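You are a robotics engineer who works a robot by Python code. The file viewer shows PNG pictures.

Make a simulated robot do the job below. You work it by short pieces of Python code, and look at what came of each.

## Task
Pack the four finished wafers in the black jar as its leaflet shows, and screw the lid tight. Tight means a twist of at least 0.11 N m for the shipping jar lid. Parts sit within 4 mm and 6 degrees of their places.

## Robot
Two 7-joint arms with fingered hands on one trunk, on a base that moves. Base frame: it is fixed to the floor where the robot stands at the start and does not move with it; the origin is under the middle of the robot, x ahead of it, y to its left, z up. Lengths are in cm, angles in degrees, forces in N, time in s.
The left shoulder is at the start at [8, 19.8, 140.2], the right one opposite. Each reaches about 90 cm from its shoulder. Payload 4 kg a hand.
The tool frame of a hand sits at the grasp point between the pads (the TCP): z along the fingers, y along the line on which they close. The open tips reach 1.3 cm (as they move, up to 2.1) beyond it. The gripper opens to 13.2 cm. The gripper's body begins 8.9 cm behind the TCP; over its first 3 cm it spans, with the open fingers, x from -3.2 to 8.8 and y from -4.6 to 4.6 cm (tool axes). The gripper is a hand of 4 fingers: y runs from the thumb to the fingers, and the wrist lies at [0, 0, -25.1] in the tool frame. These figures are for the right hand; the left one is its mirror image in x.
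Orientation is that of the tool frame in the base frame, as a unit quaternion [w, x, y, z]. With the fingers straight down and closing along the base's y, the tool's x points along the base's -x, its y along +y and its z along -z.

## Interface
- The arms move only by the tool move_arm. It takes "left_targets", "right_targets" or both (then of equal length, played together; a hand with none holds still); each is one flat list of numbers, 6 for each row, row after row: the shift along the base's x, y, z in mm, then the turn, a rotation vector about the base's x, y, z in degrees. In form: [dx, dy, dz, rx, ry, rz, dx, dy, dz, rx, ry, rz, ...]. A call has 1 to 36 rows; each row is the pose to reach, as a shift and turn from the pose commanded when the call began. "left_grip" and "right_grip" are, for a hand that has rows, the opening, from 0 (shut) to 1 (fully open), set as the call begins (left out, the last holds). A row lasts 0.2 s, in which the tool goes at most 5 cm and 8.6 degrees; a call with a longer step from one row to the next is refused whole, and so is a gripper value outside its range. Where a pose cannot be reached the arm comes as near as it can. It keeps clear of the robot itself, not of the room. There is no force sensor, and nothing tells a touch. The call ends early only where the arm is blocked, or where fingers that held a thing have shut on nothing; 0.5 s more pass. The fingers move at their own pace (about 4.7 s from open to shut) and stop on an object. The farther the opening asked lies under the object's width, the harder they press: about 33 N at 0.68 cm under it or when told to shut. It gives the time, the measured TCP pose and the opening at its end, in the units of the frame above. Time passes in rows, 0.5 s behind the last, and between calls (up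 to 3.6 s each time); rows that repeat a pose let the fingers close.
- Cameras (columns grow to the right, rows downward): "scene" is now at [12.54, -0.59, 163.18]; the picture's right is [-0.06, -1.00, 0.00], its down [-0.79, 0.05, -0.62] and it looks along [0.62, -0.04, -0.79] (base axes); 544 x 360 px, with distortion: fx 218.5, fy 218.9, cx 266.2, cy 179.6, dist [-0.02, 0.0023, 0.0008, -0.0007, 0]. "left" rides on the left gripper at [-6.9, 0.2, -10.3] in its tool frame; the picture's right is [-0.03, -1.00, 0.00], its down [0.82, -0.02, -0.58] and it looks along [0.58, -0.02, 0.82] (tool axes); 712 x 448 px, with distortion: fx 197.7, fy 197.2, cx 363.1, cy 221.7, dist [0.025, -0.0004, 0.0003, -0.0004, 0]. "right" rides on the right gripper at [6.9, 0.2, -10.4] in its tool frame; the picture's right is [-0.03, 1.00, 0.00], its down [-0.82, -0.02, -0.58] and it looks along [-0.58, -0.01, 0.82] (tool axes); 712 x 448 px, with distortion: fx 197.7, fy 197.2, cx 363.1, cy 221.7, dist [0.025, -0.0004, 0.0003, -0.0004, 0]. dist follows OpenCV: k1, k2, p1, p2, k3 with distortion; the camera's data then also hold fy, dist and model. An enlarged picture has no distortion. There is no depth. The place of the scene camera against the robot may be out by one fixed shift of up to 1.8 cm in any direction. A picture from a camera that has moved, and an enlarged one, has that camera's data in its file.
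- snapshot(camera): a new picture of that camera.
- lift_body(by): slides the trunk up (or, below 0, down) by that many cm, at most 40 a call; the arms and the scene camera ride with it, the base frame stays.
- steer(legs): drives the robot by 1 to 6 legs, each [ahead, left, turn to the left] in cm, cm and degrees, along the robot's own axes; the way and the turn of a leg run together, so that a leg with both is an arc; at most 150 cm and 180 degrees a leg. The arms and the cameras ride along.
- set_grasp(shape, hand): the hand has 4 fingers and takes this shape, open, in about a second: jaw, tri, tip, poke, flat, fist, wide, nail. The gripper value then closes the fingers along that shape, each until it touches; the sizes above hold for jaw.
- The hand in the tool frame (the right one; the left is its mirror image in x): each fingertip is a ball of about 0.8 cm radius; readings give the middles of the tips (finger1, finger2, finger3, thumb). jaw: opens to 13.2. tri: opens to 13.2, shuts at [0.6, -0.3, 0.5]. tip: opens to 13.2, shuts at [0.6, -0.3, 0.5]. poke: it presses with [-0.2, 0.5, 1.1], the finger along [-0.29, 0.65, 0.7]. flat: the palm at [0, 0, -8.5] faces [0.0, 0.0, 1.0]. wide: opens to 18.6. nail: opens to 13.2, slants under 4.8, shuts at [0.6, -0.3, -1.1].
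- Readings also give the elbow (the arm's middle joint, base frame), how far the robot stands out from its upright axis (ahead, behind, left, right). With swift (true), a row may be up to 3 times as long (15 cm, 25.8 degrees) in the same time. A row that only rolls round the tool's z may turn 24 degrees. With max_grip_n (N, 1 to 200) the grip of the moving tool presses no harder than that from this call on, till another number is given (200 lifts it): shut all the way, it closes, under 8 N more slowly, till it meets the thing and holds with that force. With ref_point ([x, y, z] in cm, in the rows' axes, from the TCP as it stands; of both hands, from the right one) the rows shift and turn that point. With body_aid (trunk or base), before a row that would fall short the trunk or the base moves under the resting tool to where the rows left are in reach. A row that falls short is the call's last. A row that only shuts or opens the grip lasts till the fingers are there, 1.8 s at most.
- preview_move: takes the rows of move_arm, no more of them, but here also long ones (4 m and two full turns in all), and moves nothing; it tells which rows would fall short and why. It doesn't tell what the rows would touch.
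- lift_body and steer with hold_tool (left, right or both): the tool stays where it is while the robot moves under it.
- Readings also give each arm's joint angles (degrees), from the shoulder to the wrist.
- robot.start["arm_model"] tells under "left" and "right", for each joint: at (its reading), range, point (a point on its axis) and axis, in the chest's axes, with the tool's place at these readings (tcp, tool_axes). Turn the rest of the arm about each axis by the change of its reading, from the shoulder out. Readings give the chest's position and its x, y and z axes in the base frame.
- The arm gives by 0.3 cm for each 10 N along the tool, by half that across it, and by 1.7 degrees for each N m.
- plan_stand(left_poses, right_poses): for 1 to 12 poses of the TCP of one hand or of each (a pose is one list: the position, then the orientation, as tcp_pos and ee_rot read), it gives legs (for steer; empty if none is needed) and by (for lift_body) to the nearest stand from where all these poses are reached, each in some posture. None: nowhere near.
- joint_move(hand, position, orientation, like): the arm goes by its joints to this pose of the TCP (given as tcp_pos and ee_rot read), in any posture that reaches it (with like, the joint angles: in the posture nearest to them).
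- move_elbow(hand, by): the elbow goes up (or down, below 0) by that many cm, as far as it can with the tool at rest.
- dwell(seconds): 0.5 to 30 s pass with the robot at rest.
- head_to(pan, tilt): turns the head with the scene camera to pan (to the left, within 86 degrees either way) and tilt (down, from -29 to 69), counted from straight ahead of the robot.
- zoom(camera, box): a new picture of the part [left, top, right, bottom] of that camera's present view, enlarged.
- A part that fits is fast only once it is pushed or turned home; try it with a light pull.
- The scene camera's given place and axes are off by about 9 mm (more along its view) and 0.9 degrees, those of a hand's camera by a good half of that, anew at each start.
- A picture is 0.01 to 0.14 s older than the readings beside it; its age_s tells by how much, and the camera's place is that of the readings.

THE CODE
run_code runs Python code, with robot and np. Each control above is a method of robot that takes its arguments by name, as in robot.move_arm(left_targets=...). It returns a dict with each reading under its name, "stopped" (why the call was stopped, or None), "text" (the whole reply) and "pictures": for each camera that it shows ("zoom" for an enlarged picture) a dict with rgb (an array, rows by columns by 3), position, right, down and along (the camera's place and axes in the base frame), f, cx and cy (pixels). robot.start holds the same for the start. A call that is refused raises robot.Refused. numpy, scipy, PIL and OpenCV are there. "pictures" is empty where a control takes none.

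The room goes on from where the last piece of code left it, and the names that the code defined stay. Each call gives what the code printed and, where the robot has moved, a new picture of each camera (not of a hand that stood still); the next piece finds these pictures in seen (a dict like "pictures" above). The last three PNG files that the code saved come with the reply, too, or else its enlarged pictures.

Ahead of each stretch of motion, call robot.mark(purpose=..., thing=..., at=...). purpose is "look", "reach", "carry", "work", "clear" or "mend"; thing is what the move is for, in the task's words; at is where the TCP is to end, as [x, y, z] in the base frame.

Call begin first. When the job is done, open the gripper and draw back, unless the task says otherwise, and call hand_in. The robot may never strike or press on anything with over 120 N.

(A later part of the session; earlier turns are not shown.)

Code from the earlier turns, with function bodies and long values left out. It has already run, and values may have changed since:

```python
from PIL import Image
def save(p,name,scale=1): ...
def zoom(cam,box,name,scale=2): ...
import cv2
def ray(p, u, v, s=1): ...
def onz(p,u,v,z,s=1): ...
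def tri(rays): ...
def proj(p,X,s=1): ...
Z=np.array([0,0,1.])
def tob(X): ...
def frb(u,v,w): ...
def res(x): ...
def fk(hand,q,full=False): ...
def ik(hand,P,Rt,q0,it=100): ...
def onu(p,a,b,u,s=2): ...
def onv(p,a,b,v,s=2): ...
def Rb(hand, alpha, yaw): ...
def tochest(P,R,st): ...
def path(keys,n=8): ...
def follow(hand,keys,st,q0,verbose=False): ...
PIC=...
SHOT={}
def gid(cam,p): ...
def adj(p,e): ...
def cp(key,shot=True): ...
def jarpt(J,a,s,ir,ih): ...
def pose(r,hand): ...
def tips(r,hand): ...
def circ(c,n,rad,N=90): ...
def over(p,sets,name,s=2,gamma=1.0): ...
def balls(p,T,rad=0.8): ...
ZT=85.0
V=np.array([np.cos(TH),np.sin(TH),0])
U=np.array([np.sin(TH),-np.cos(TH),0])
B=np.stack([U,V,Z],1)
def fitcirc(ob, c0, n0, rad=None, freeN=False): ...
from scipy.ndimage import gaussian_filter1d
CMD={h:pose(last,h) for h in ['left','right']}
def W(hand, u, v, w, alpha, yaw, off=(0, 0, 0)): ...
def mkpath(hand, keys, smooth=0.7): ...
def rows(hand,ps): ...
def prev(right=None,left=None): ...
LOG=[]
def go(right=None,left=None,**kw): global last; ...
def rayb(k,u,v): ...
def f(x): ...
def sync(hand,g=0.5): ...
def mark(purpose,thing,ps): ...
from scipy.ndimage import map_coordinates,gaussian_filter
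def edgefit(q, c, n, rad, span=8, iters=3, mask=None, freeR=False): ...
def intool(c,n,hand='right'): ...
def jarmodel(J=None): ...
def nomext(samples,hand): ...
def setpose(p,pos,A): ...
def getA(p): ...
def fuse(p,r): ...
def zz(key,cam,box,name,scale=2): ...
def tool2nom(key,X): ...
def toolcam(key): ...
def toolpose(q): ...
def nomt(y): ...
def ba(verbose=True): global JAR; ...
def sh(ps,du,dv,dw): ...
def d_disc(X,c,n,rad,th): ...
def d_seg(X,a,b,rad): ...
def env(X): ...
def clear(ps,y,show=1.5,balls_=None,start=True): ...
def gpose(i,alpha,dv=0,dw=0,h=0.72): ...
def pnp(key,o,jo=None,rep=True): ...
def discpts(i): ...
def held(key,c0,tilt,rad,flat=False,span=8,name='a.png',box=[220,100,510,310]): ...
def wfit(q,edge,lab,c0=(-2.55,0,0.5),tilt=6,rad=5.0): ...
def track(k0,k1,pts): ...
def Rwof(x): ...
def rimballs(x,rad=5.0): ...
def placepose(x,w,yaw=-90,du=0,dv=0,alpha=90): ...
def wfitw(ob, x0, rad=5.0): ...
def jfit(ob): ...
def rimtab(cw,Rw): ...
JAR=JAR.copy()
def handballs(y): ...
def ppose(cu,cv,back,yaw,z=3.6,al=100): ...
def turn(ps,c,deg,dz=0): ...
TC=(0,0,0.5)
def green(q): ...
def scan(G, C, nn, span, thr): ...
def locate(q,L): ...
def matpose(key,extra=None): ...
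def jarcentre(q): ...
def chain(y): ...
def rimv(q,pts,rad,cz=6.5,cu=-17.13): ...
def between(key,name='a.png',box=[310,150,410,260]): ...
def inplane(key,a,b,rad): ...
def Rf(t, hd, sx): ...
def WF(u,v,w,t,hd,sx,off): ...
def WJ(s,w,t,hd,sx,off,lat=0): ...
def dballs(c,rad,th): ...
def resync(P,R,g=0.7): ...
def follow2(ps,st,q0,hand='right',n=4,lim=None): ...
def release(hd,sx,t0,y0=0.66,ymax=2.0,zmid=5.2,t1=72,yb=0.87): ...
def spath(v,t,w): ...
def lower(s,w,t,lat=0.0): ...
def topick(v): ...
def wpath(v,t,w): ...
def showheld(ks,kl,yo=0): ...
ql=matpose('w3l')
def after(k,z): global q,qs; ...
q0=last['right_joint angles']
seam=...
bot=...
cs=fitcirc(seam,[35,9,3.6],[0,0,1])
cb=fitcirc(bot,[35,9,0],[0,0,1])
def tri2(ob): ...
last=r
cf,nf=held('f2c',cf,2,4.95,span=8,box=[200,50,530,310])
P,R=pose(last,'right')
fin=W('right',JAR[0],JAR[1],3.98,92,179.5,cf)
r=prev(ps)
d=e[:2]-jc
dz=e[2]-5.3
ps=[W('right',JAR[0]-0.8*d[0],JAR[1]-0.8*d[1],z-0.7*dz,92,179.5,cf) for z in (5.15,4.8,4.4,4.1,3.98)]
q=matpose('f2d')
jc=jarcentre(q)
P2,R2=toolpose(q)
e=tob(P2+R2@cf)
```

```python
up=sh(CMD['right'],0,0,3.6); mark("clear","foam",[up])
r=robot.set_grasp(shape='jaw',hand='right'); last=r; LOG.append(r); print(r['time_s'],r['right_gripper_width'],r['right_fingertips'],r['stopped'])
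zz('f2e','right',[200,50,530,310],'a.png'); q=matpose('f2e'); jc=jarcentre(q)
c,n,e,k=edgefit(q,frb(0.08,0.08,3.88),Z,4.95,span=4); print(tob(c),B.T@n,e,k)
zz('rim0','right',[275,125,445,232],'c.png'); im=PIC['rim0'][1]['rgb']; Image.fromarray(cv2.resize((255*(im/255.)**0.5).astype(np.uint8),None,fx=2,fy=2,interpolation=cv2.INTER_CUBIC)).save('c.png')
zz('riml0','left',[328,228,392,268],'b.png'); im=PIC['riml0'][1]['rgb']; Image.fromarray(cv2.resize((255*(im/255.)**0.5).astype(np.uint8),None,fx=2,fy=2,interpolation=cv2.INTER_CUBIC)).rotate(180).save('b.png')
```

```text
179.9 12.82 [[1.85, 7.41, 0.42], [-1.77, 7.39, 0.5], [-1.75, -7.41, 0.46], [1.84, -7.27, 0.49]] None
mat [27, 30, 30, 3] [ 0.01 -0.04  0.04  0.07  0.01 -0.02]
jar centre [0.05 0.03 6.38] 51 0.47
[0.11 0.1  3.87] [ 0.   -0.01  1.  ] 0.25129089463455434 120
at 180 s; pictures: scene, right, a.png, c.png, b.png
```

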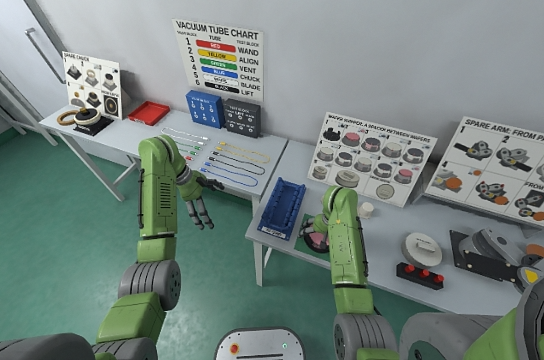

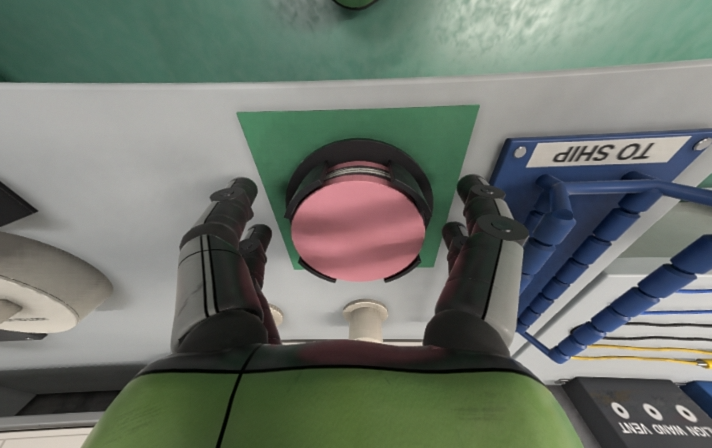

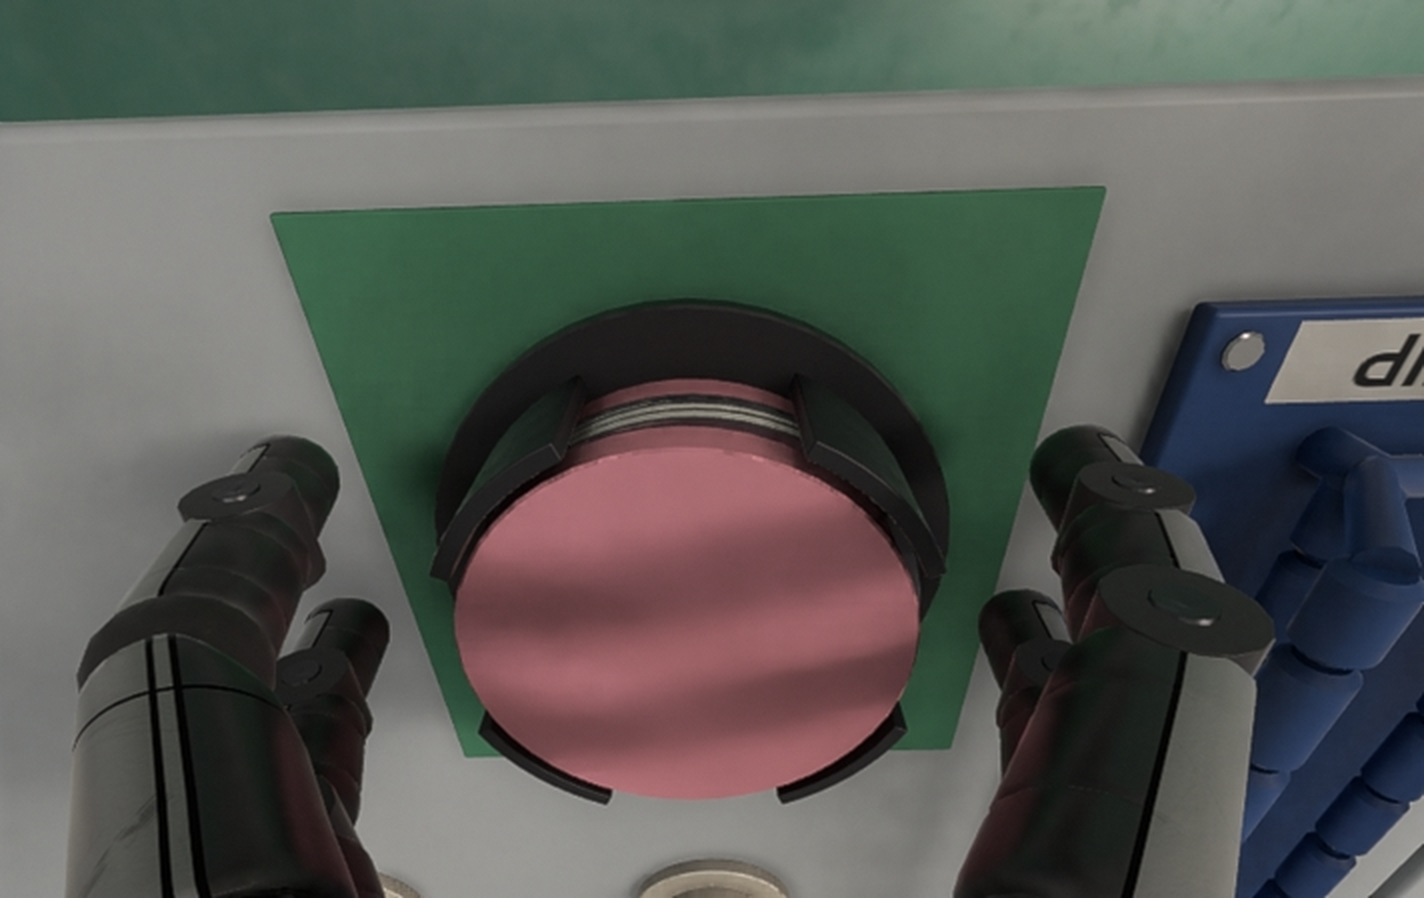

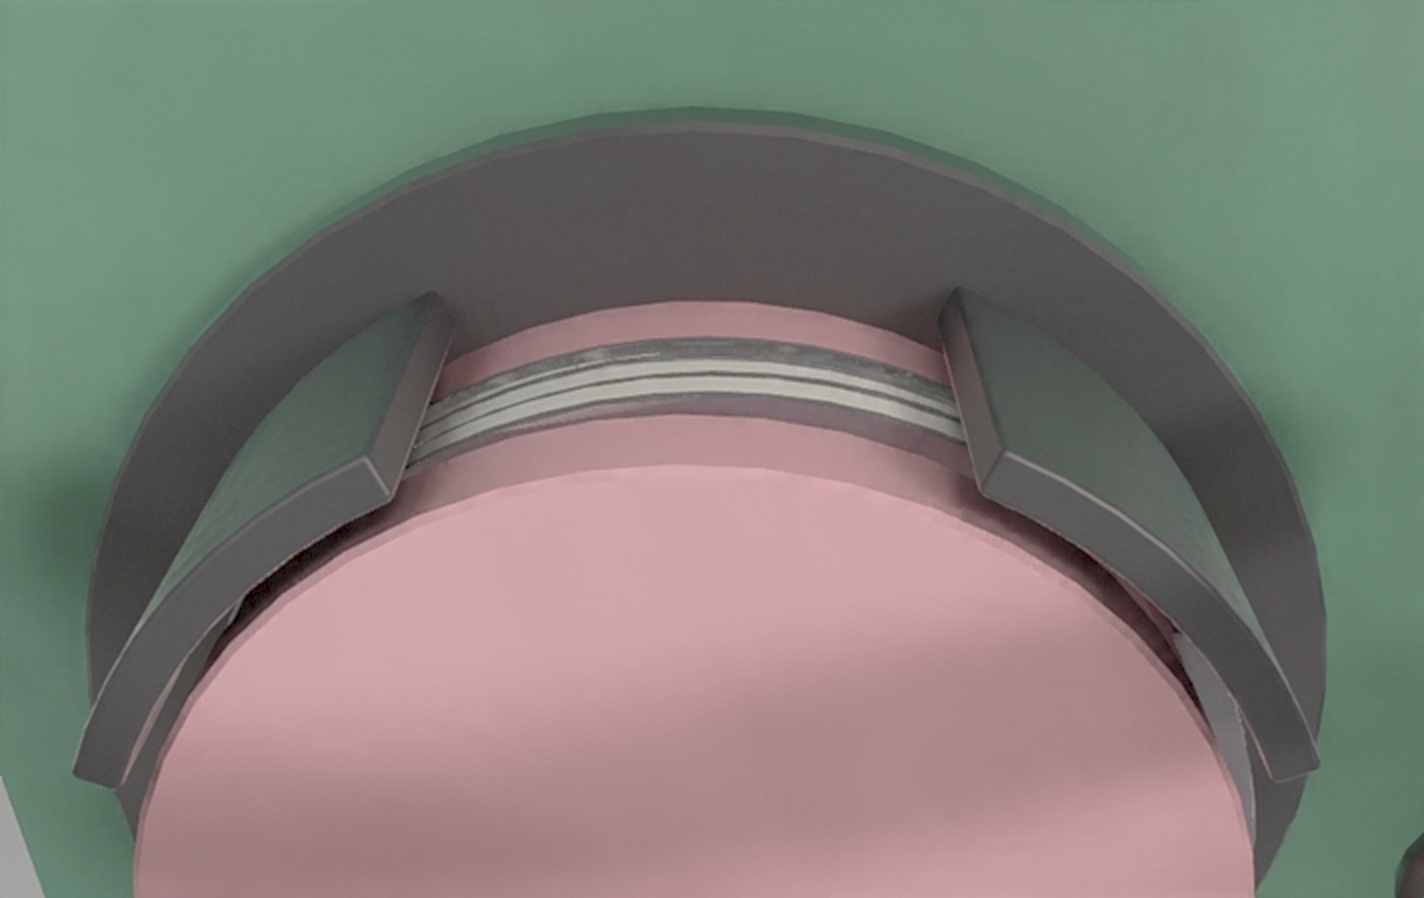

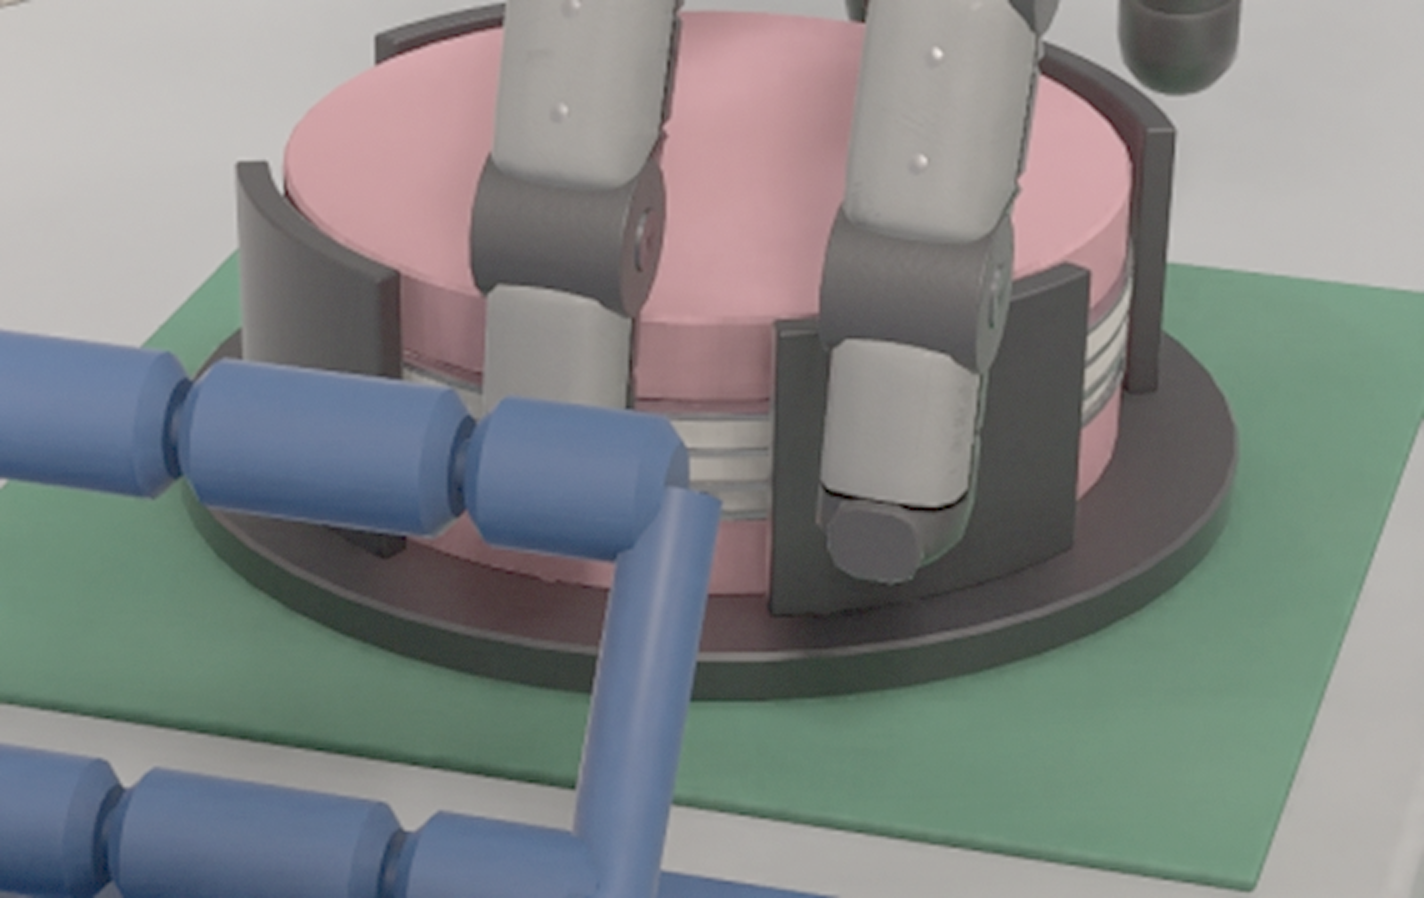

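```python
def rimphase(q,cen=None,Ns=None,zoff=0,a_rng=None,png=None):
    cen=JAR[:2] if cen is None else cen
    an=np.radians(np.arange(0,360,0.25)); dirs=np.outer(np.cos(an),U)+np.outer(np.sin(an),V)
    X=frb(cen[0],cen[1],0)+6.4*dirs; to=q['position']-X; fac=np.sum(to*dirs,1)/np.linalg.norm(to,axis=1); X[:,2]=ZT+zoff+np.where(fac>0,0.17,0.70)
    C=proj(q,X); nn=proj(q,X+0.05*dirs)-C; tt=proj(q,X+0.05*np.cross(Z,dirs))-C; tt/=np.linalg.norm(tt,axis=1)[:,None]; m=np.stack([tt[:,1],-tt[:,0]],1); sc=np.sum(m*nn,1)/0.05; m*=np.sign(sc)[:,None]; sc=np.abs(sc)
    im=gaussian_filter(q['rgb'].astype(float),(0.7,0.7,0)); s=np.arange(-7,7.01,0.1); d=np.full(len(an),np.nan)
    for i in range(len(an)):
        L=C[i]+np.outer(s,m[i])
        if abs(fac[i])<0.03 or L.min()<1 or L[:,0].max()>im.shape[1]-2 or L[:,1].max()>im.shape[0]-2: continue
        p_=np.stack([map_coordinates(im[...,k],[L[:,1],L[:,0]],order=1) for k in range(3)],1); g=gaussian_filter1d(p_[:,1],6,order=1,mode='nearest'); j=np.argmax(g[20:-25])+20
        o=p_[j+22]; n_=p_[j-18]
        if o[1]>1.3*o[0] and o[1]>1.1*o[2] and n_[1]<0.85*o[1] and n_[2]<1.25*n_[1]+6: d[i]=s[j]/sc[i]
    ok=np.isfinite(d); 
    for _ in range(3):
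        sm=gaussian_filter1d(np.where(ok,d,0),22,mode='wrap')/np.maximum(gaussian_filter1d(ok*1.0,22,mode='wrap'),1e-6); e=d-sm; ok&=np.abs(np.nan_to_num(e,nan=9))<0.06
    ok&=gaussian_filter1d(ok*1.0,22,mode='wrap')>0.7; w=(sc**2)[ok]; out={}
    for N in (Ns or [NF]):
        z=2*np.sum(w*e[ok]*np.exp(1j*N*an[ok]))/w.sum(); out[N]=(round(abs(z),4),round(np.degrees(np.angle(z))/N,2))
    print('rim',ok.sum()//4,'deg',out); return out
NF=40
SHOT[gid('right',PIC['rim0'][1])]=SHOT[gid('right',PIC['f2e'][1])]
rimphase(cp('rim0'),Ns=[32,36,38,40,42,44,48,56,64]); rimphase(cp('f2e'),Ns=[36,40,48]); rimphase(matpose('riml0'),Ns=[32,36,40,44,48]); rimphase(cp('w4r'),Ns=[36,40,48]); rimphase(cp('f2c'),Ns=[36,40,48])
jo=[(-45,-1,1,1,366,456),(-45,-1,0,1,389,497),(-45,1,1,1,73,773),(-45,1,0,1,121,786),(-135,1,1,1,1004,451),(-135,1,0,1,981,492),(-135,-1,1,1,1319,767),(-135,-1,0,1,1272,781)]
jf=jfit([(cp('rim0'),jo),(cp('f2e'),[(45,1,1,1,608,804),(135,-1,1,1,780,803),(45,-1,1,1,479,732),(135,1,1,1,906,729)])])
```

```text
rim 148 deg {32: (np.float64(0.0007), np.float64(5.18)), 36: (np.float64(0.002), np.float64(3.22)), 38: (np.float64(0.0013), np.float64(3.96)), 40: (np.float64(0.002), np.float64(-2.8)), 42: (np.float64(0.0014), np.float64(1.36)), 44: (np.float64(0.0018), np.float64(0.07)), 48: (np.float64(0.0047), np.float64(-0.68)), 56: (np.float64(0.0013), np.float64(0.14)), 64: (np.float64(0.0002), np.float64(-2.26))}
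rim 151 deg {36: (np.float64(0.0004), np.float64(2.83)), 40: (np.float64(0.0017), np.float64(-3.01)), 48: (np.float64(0.0045), np.float64(-0.67))}
mat [23, 21, 7, 6] [-0.06  0.25  0.15  0.18  0.07  0.13]
rim 181 deg {32: (np.float64(0.0009), np.float64(0.8)), 36: (np.float64(0.0013), np.float64(1.32)), 40: (np.float64(0.0014), np.float64(2.69)), 44: (np.float64(0.0013), np.float64(3.9)), 48: (np.float64(0.0046), np.float64(-0.7))}
rim 117 deg {36: (np.float64(0.0025), np.float64(-3.17)), 40: (np.float64(0.002), np.float64(-4.11)), 48: (np.float64(0.0049), np.float64(-0.43))}
rim 129 deg {36: (np.float64(0.0011), np.float64(2.46)), 40: (np.float64(0.0004), np.float64(-2.12)), 48: (np.float64(0.0049), np.float64(-0.57))}
jar [ 0.04 -0.   -0.92] 2.4
at 180 s; pictures: none, as the robot has not moved
```

```python
NF=48; JAR[:3]=[0.04,0.01,-0.7]
LID=np.array([35.38,7.2]); ly=271.5
ps=mkpath('right',[(up,1.4),(W('right',18,5,10.5,90,226,TC),3.6),(W('right',LID[0]-0.5,LID[1],10.0,90,ly,TC),3.6),(W('right',LID[0],LID[1],7.3,90,ly,TC),1.3)])
clear(ps[:7],7.4); r=prev(ps); assert 'every row' in r['text']
mark("reach","shipping jar lid",[W('right',LID[0],LID[1],4.6,90,ly,TC)]); go(ps,right_grip=3.6/13.2,max_grip_n=200)
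zz('lidC','right',[235,85,475,265],'a.png'); zz('lidL','left',[335,255,385,300],'b.png')
```

```text
clearance {}
19 rows: every row is in reach
right fingertips at the last pose, as now bent (base frame): [[60.0, -33.8, 92.3], [61.4, -30.5, 92.3], [75.1, -36.0, 92.3], [73.6, -39.3, 92.3]]
19 rows; t 184.2 stopped None
  right bench [35.5   7.29  7.87] err [0.12 0.09 0.07] [-0.04  0.16  0.08] w 3.54 
   tips [[1.83, 2.53, 0.57], [-1.76, 2.59, 0.6], [-1.79, -2.61, 0.47], [1.81, -2.64, 0.49]] 
   q [53.0, 8.8, 56.8, 26.4, 143.4, 112.2, -67.4]
at 184 s; pictures: scene, right, a.png, b.png
```

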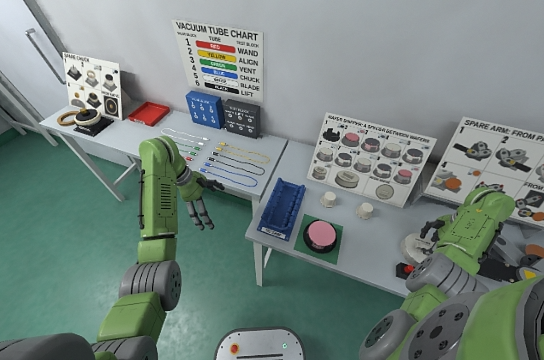

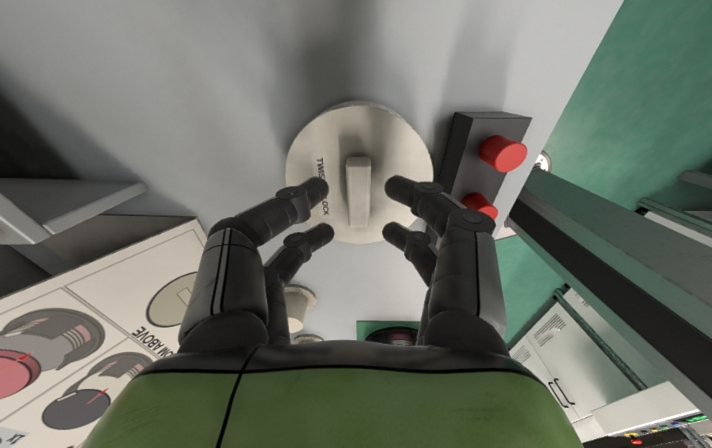

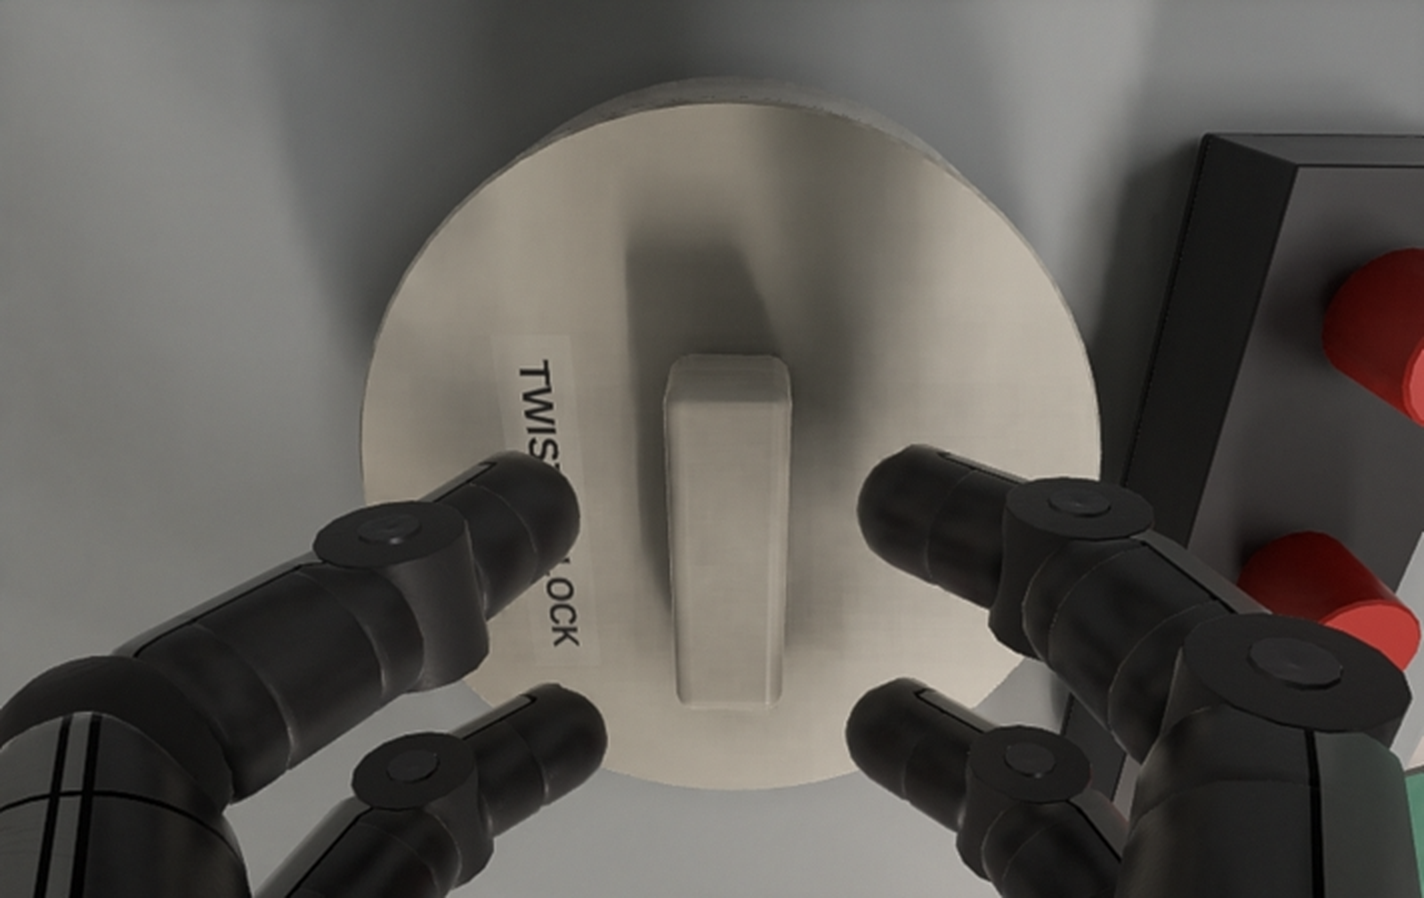

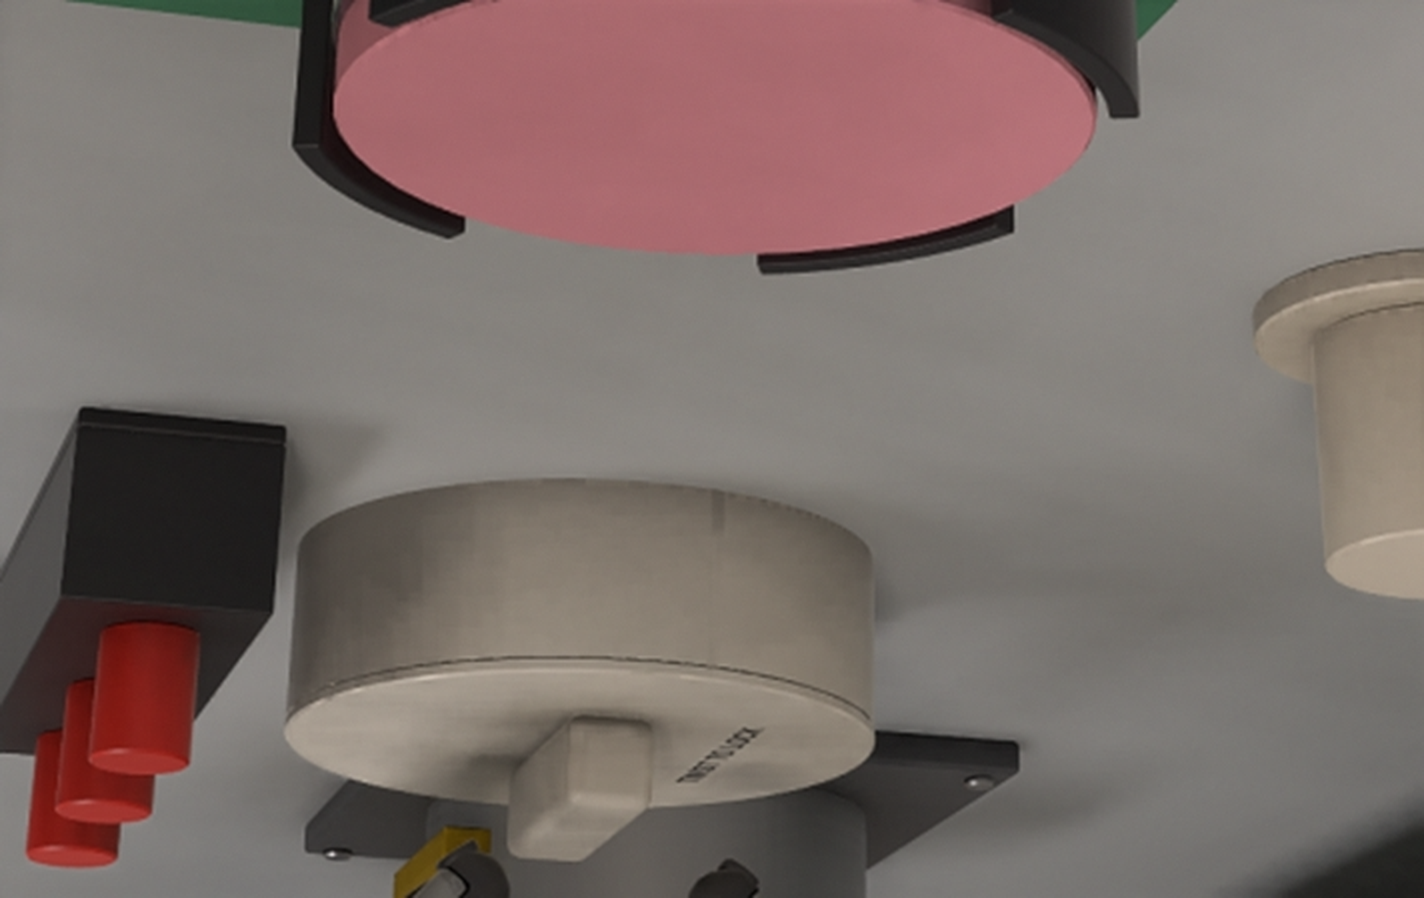

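```python
qt=toolcam('lidC'); P0,R0=CMD['right']
for rad in (5.9,5.95,6.0):
    ct,nt,e,k=edgefit(qt,[0,0.1,4.2],[0,0,1],rad,span=10,mask=lambda X,C: not (245<C[1]<392 and (C[0]<305 or C[0]>425))); print(rad,ct,nt,round(e,2),k,tob(P0+R0@ct))
over(qt,[circ(ct,nt,6.0)],'a.png')
def tz(qt,w,z): o,d=ray(qt,*w,2); return o+d*(z-o[2])/d[2]
E=np.array([tz(qt,w,2.55) for w in [(665,430),(676,690),(791,430),(782,690)]]); print(E); m0=(E[0]+E[2])/2; m1=(E[1]+E[3])/2; print('bar angle in tool',np.degrees(np.arctan2((m0-m1)[1],(m0-m1)[0])))
print(tz(qt,(728,402),2.45),tz(qt,(728,708),2.45),tz(qt,(728,354),4.2))
seam2=seam+[('lidL',[(300,705),(400,672),(580,657),(760,675),(860,712)])]; bot2=bot+[('lidL',[(310,530),(420,491),(580,478),(740,494),(860,541)]),('lidC',[(620,95),(730,76),(850,103)])]
print(fitcirc(seam2,[35,9,3.6],[0,0,1]),fitcirc(bot2,[35,9,0],[0,0,1]))
for w in [(580,478),(580,657),(580,668)]:
    o,d=ray(cp('lidL'),*w,2); ob=tob(o); db=B.T@d; s=np.linspace(40,100,6001); X=ob+np.outer(s,db); i=np.argmax(np.linalg.norm(X[:,:2]-LID,axis=1)<6.0); print(X[i])
```

```text
5.9 [0.23 0.09 3.64] [ 0.01 -0.    1.  ] 0.32 72 [35.61  7.11  4.16]
5.95 [0.17 0.1  3.76] [ 0. -0.  1.] 0.31 72 [35.56  7.11  4.04]
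6.0 [0.11 0.09 3.88] [ 0.01 -0.    1.  ] 0.31 72 [35.5   7.11  3.92]
[[ 2.17 -0.79  2.55]
 [-2.42 -0.9   2.55]
 [ 2.14  1.02  2.55]
 [-2.45  0.9   2.55]]
bar angle in tool 1.4346264258073134
[2.6  0.13 2.45] [-2.74 -0.02  2.45] [2.73 0.1  4.2 ]
(array([35.51,  7.29,  3.22]), np.float64(5.978101727686537), array([0., 0., 1.]), np.float64(3.5253352827297935)) (array([35.49,  7.27, -0.19]), np.float64(6.038419812354201), array([0., 0., 1.]), np.float64(4.8990783753823095))
[29.55  5.77 -0.29]
[29.53  5.89  3.18]
[29.53  5.9   3.39]
at 184 s; pictures: a.png
```

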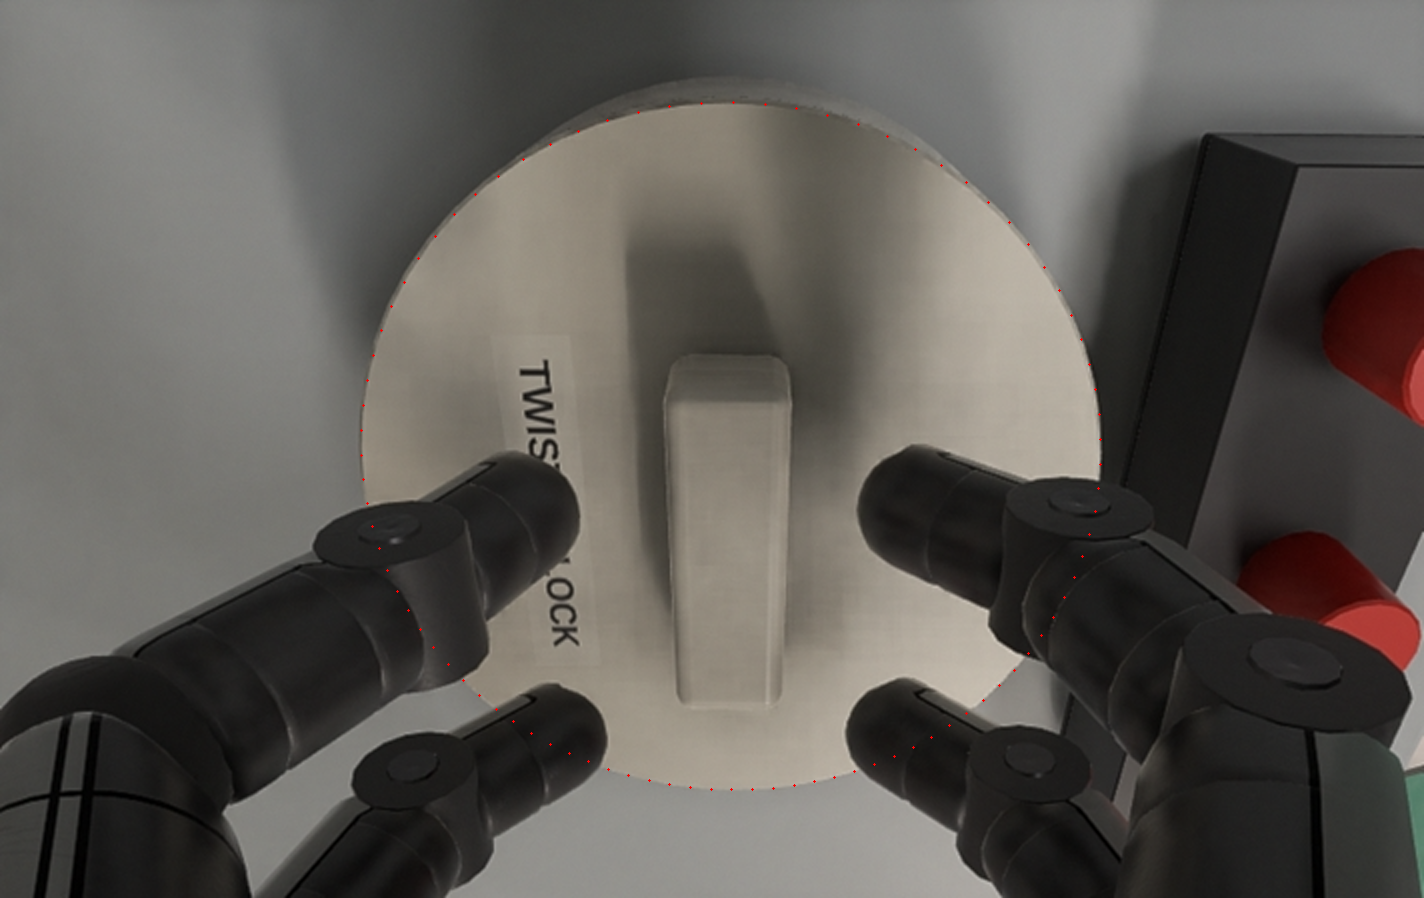

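```python
LID=np.array([35.41,7.11]); ly=270.1
g=W('right',LID[0],LID[1],4.58,90,ly,TC)
ps=mkpath('right',[(g,1.1)],0.5); go(ps,right_grip=2.7/13.2)
go([g]*3,right_grip=1.2/13.2)
mark("carry","shipping jar lid",[W('right',JAR[0],JAR[1],5.6,90,400,TC)])
go([sh(g,0,0,z) for z in (0.3,1.0,2.0)])
zz('lidD','right',[235,85,475,285],'a.png'); zz('lidM','left',[335,255,385,300],'b.png'); Image.open('b.png').rotate(180).save('b.png')
```

```text
5 rows; t 185.5 stopped None
  right bench [35.47  7.26  5.27] err [0.06 0.15 0.19] [-0.    0.    0.14] w 2.74 
   tips [[1.75, 2.16, 0.53], [-1.77, 2.19, 0.51], [-1.78, -2.19, 0.48], [1.85, -2.05, 0.51]] 
   q [53.1, 10.4, 51.8, 26.6, 145.7, 107.7, -64.0]
3 rows; t 186.8 stopped None
  right bench [35.47  7.1   5.01] err [ 0.06 -0.01 -0.07] [-0.06 -0.1   0.14] w 1.69 
   tips [[1.77, 1.31, 0.43], [-1.74, 1.37, 0.38], [-1.81, -1.3, 0.39], [1.79, -1.35, 0.39]] 
   q [53.0, 10.3, 51.8, 26.7, 145.7, 107.5, -63.9]
3 rows; t 187.8 stopped None
  right bench [35.55  7.15  6.96] err [ 0.14  0.04 -0.12] [-0.    0.    0.14] w 1.68 
   tips [[1.77, 1.31, 0.43], [-1.74, 1.37, 0.38], [-1.81, -1.3, 0.39], [1.79, -1.35, 0.39]] 
   q [53.0, 9.0, 55.2, 27.0, 143.9, 111.2, -65.7]
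at 188 s; pictures: scene, right, a.png, b.png
```

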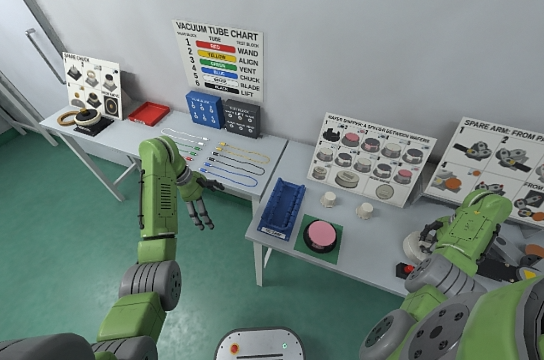

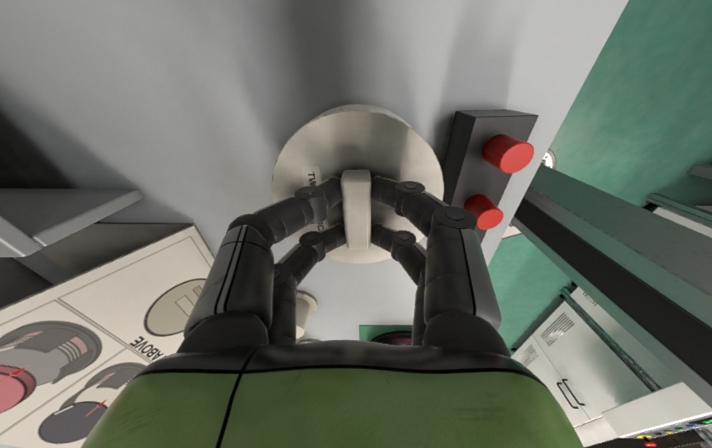

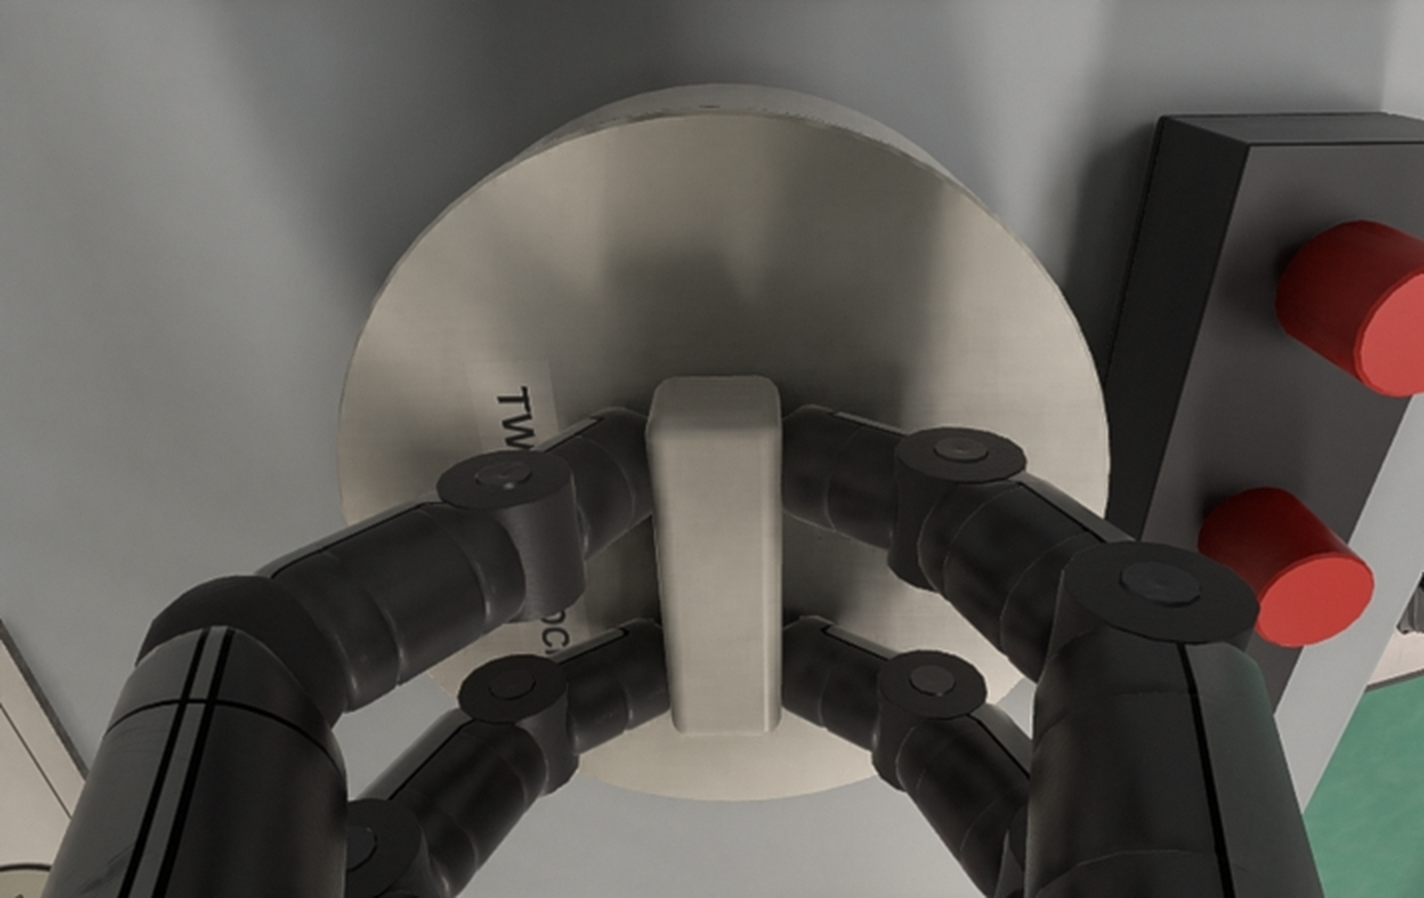

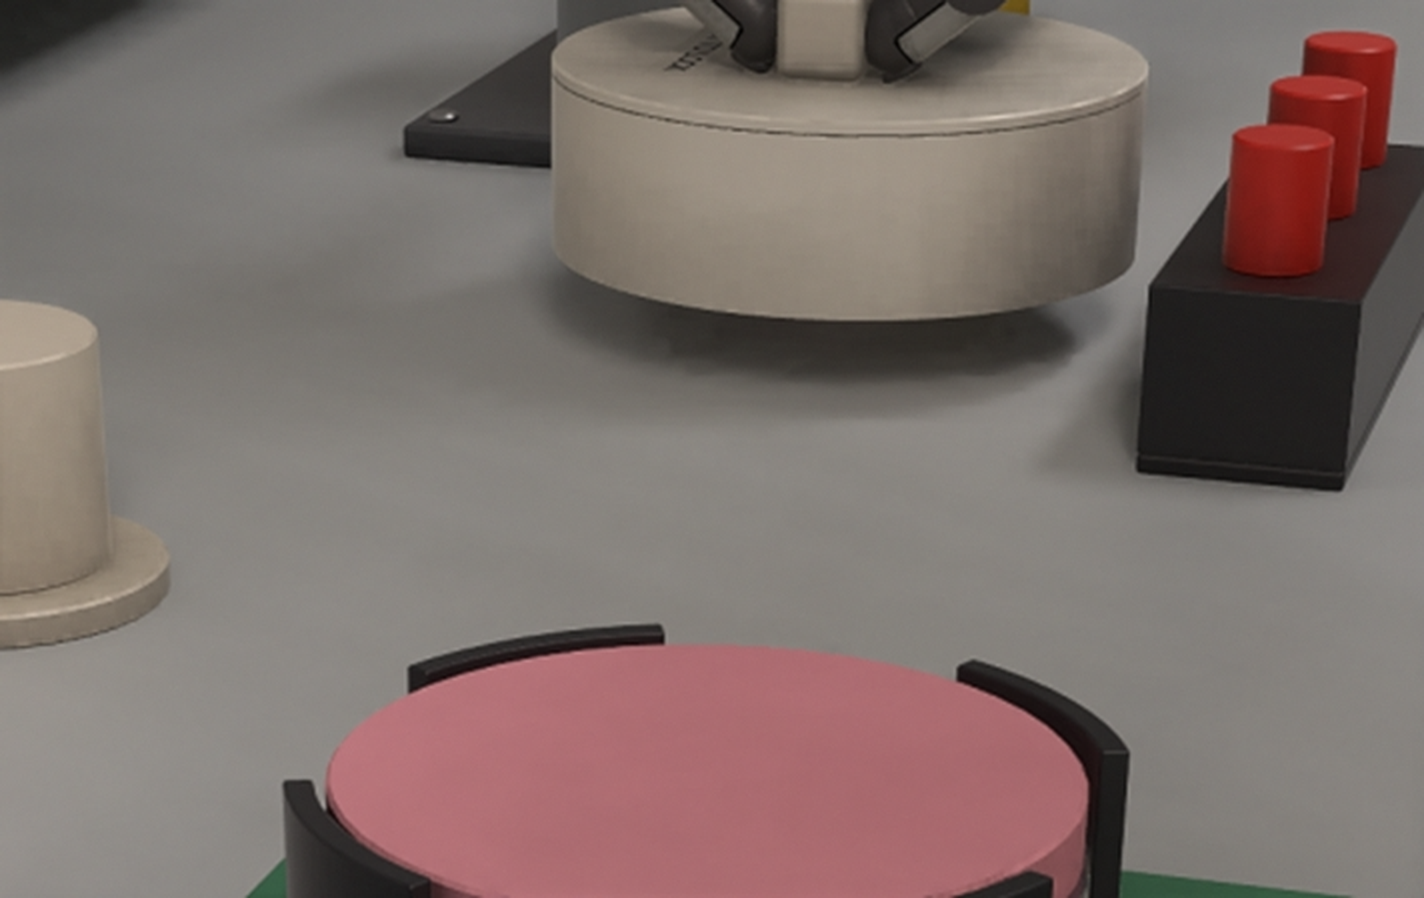

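```python
LR=6.05
def lidin(key,c0=(0,0,1.3),span=8):
    qt=toolcam(key); c,n,e,k=edgefit(qt,c0,[0,0,1],LR,span=span,mask=lambda X,C: C[1]<252 or (C[1]>375 and 300<C[0]<428)); print('lid in tool',c,'tilt',np.degrees([n[0],n[1]]),round(e,2),k); return c,n
cl,nl=lidin('lidD')
LT=np.array([cl[0],cl[1],cl[2]]); Y0=405
ps=mkpath('right',[(W('right',34.6,7.6,9.2,90,278,LT),1.6),(W('right',18,4,10.0,90,342,LT),3.2,8.3),(W('right',JAR[0]+0.4,JAR[1],9.8,90,Y0-1,LT),3.2,8.3),(W('right',JAR[0],JAR[1],8.3,90,Y0,LT),0.9)])
r=prev(ps); assert 'every row' in r['text']
r=prev(ps[::3]+[W('right',JAR[0],JAR[1],4.5,90,y,LT) for y in range(405,70,-30)])
```

```text
lid in tool [0.06 0.07 1.32] tilt [ 0.12 -0.76] 0.33 72
22 rows: every row is in reach
right fingertips at the last pose, as now bent (base frame): [[77.1, -0.2, 94.2], [73.8, -1.5, 94.2], [72.8, 1.0, 94.2], [76.1, 2.3, 94.2]]
20 rows: right hand would fall short: row 20 (row 20: joint 3, 7 at its end (1 is at the shoulder); short by 0.2 cm and 8.0 degrees; another posture of the arm reaches the last pose; with body_aid the robot looks for a place from which the rows are in reach)
right fingertips at the last pose, as now bent (base frame): [[77.1, 0.9, 90.4], [74.9, -1.9, 90.4], [72.8, -0.2, 90.4], [75.0, 2.6, 90.4]]
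at 188 s; pictures: scene
```

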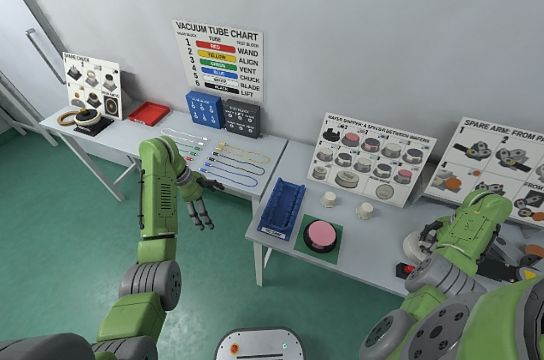

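```python
mark("carry","shipping jar lid",[W('right',JAR[0],JAR[1],4.6,90,Y0,LT)]); go(ps)
def lidlook(k):
    global q,ql,P2,R2,cl,nl,jc
    zz(k+'t','right',[235,85,475,285],'a.png'); cl,nl=lidin(k+'t',cl,5)
    zz(k,'right',[190,70,540,300],'a.png'); q=matpose(k); jc=jarcentre(q); P2,R2=toolpose(q)
    print('lid top',tob(P2+R2@cl),'bottom',tob(P2+R2@(cl+3.72*nl)),'tilt uv',np.degrees((B.T@R2@nl)[:2]),'hand yaw',np.degrees(np.arctan2(-(B.T@R2)[0,0],(B.T@R2)[1,0])).round(2),'cmd top',tob(CMD['right'][0]+CMD['right'][1]@cl))
    zz(k+'l','left',[320,222,400,282],'b.png'); ql=matpose(k+'l'); jarcentre(ql)
    S=[circ(P2+R2@cl,R2@nl,LR),circ(P2+R2@(cl+3.72*nl),R2@nl,LR),jarmodel()]
    over(ql,S,'b.png',gamma=0.7); Image.open('b.png').rotate(180).save('b.png')
    zz(k+'s','scene',[288,205,352,268],'c.png'); over(matpose(k+'s'),S,'c.png',gamma=0.7)
lidlook('L1')
```

```text
22 rows; t 192.3 stopped None
  right bench [0.08 0.04 9.66] err [0.05 0.12 0.04] [-0.03 -0.16 -0.3 ] w 1.69 
   tips [[1.77, 1.31, 0.43], [-1.74, 1.37, 0.38], [-1.81, -1.3, 0.39], [1.79, -1.35, 0.39]] 
   q [6.8, -30.2, 83.9, 45.0, 137.7, 122.3, -160.1]
lid in tool [0.11 0.03 1.33] tilt [-0.45 -0.  ] 0.2 72
mat [22, 3, 4, 22] [-0.02 -0.13  0.    0.04 -0.01  0.  ]
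jar centre [ 0.07 -0.06  6.4 ] 26 0.23
lid top [-0.11  0.05  8.28] bottom [-0.08  0.03  4.56] tilt uv [ 0.41 -0.29] hand yaw 44.76 cmd top [-0.02  0.02  8.29]
mat [27, 30, 7, 15] [-0.02  0.18  0.18  0.03  0.05  0.1 ]
jar centre [ 0.06 -0.05  6.33] 21 0.23
mat [30, 30, 4, 5] [ 0.01  0.01  0.02 -0.01  0.02  0.01]
at 192 s; pictures: scene, right, a.png, b.png, c.png
```

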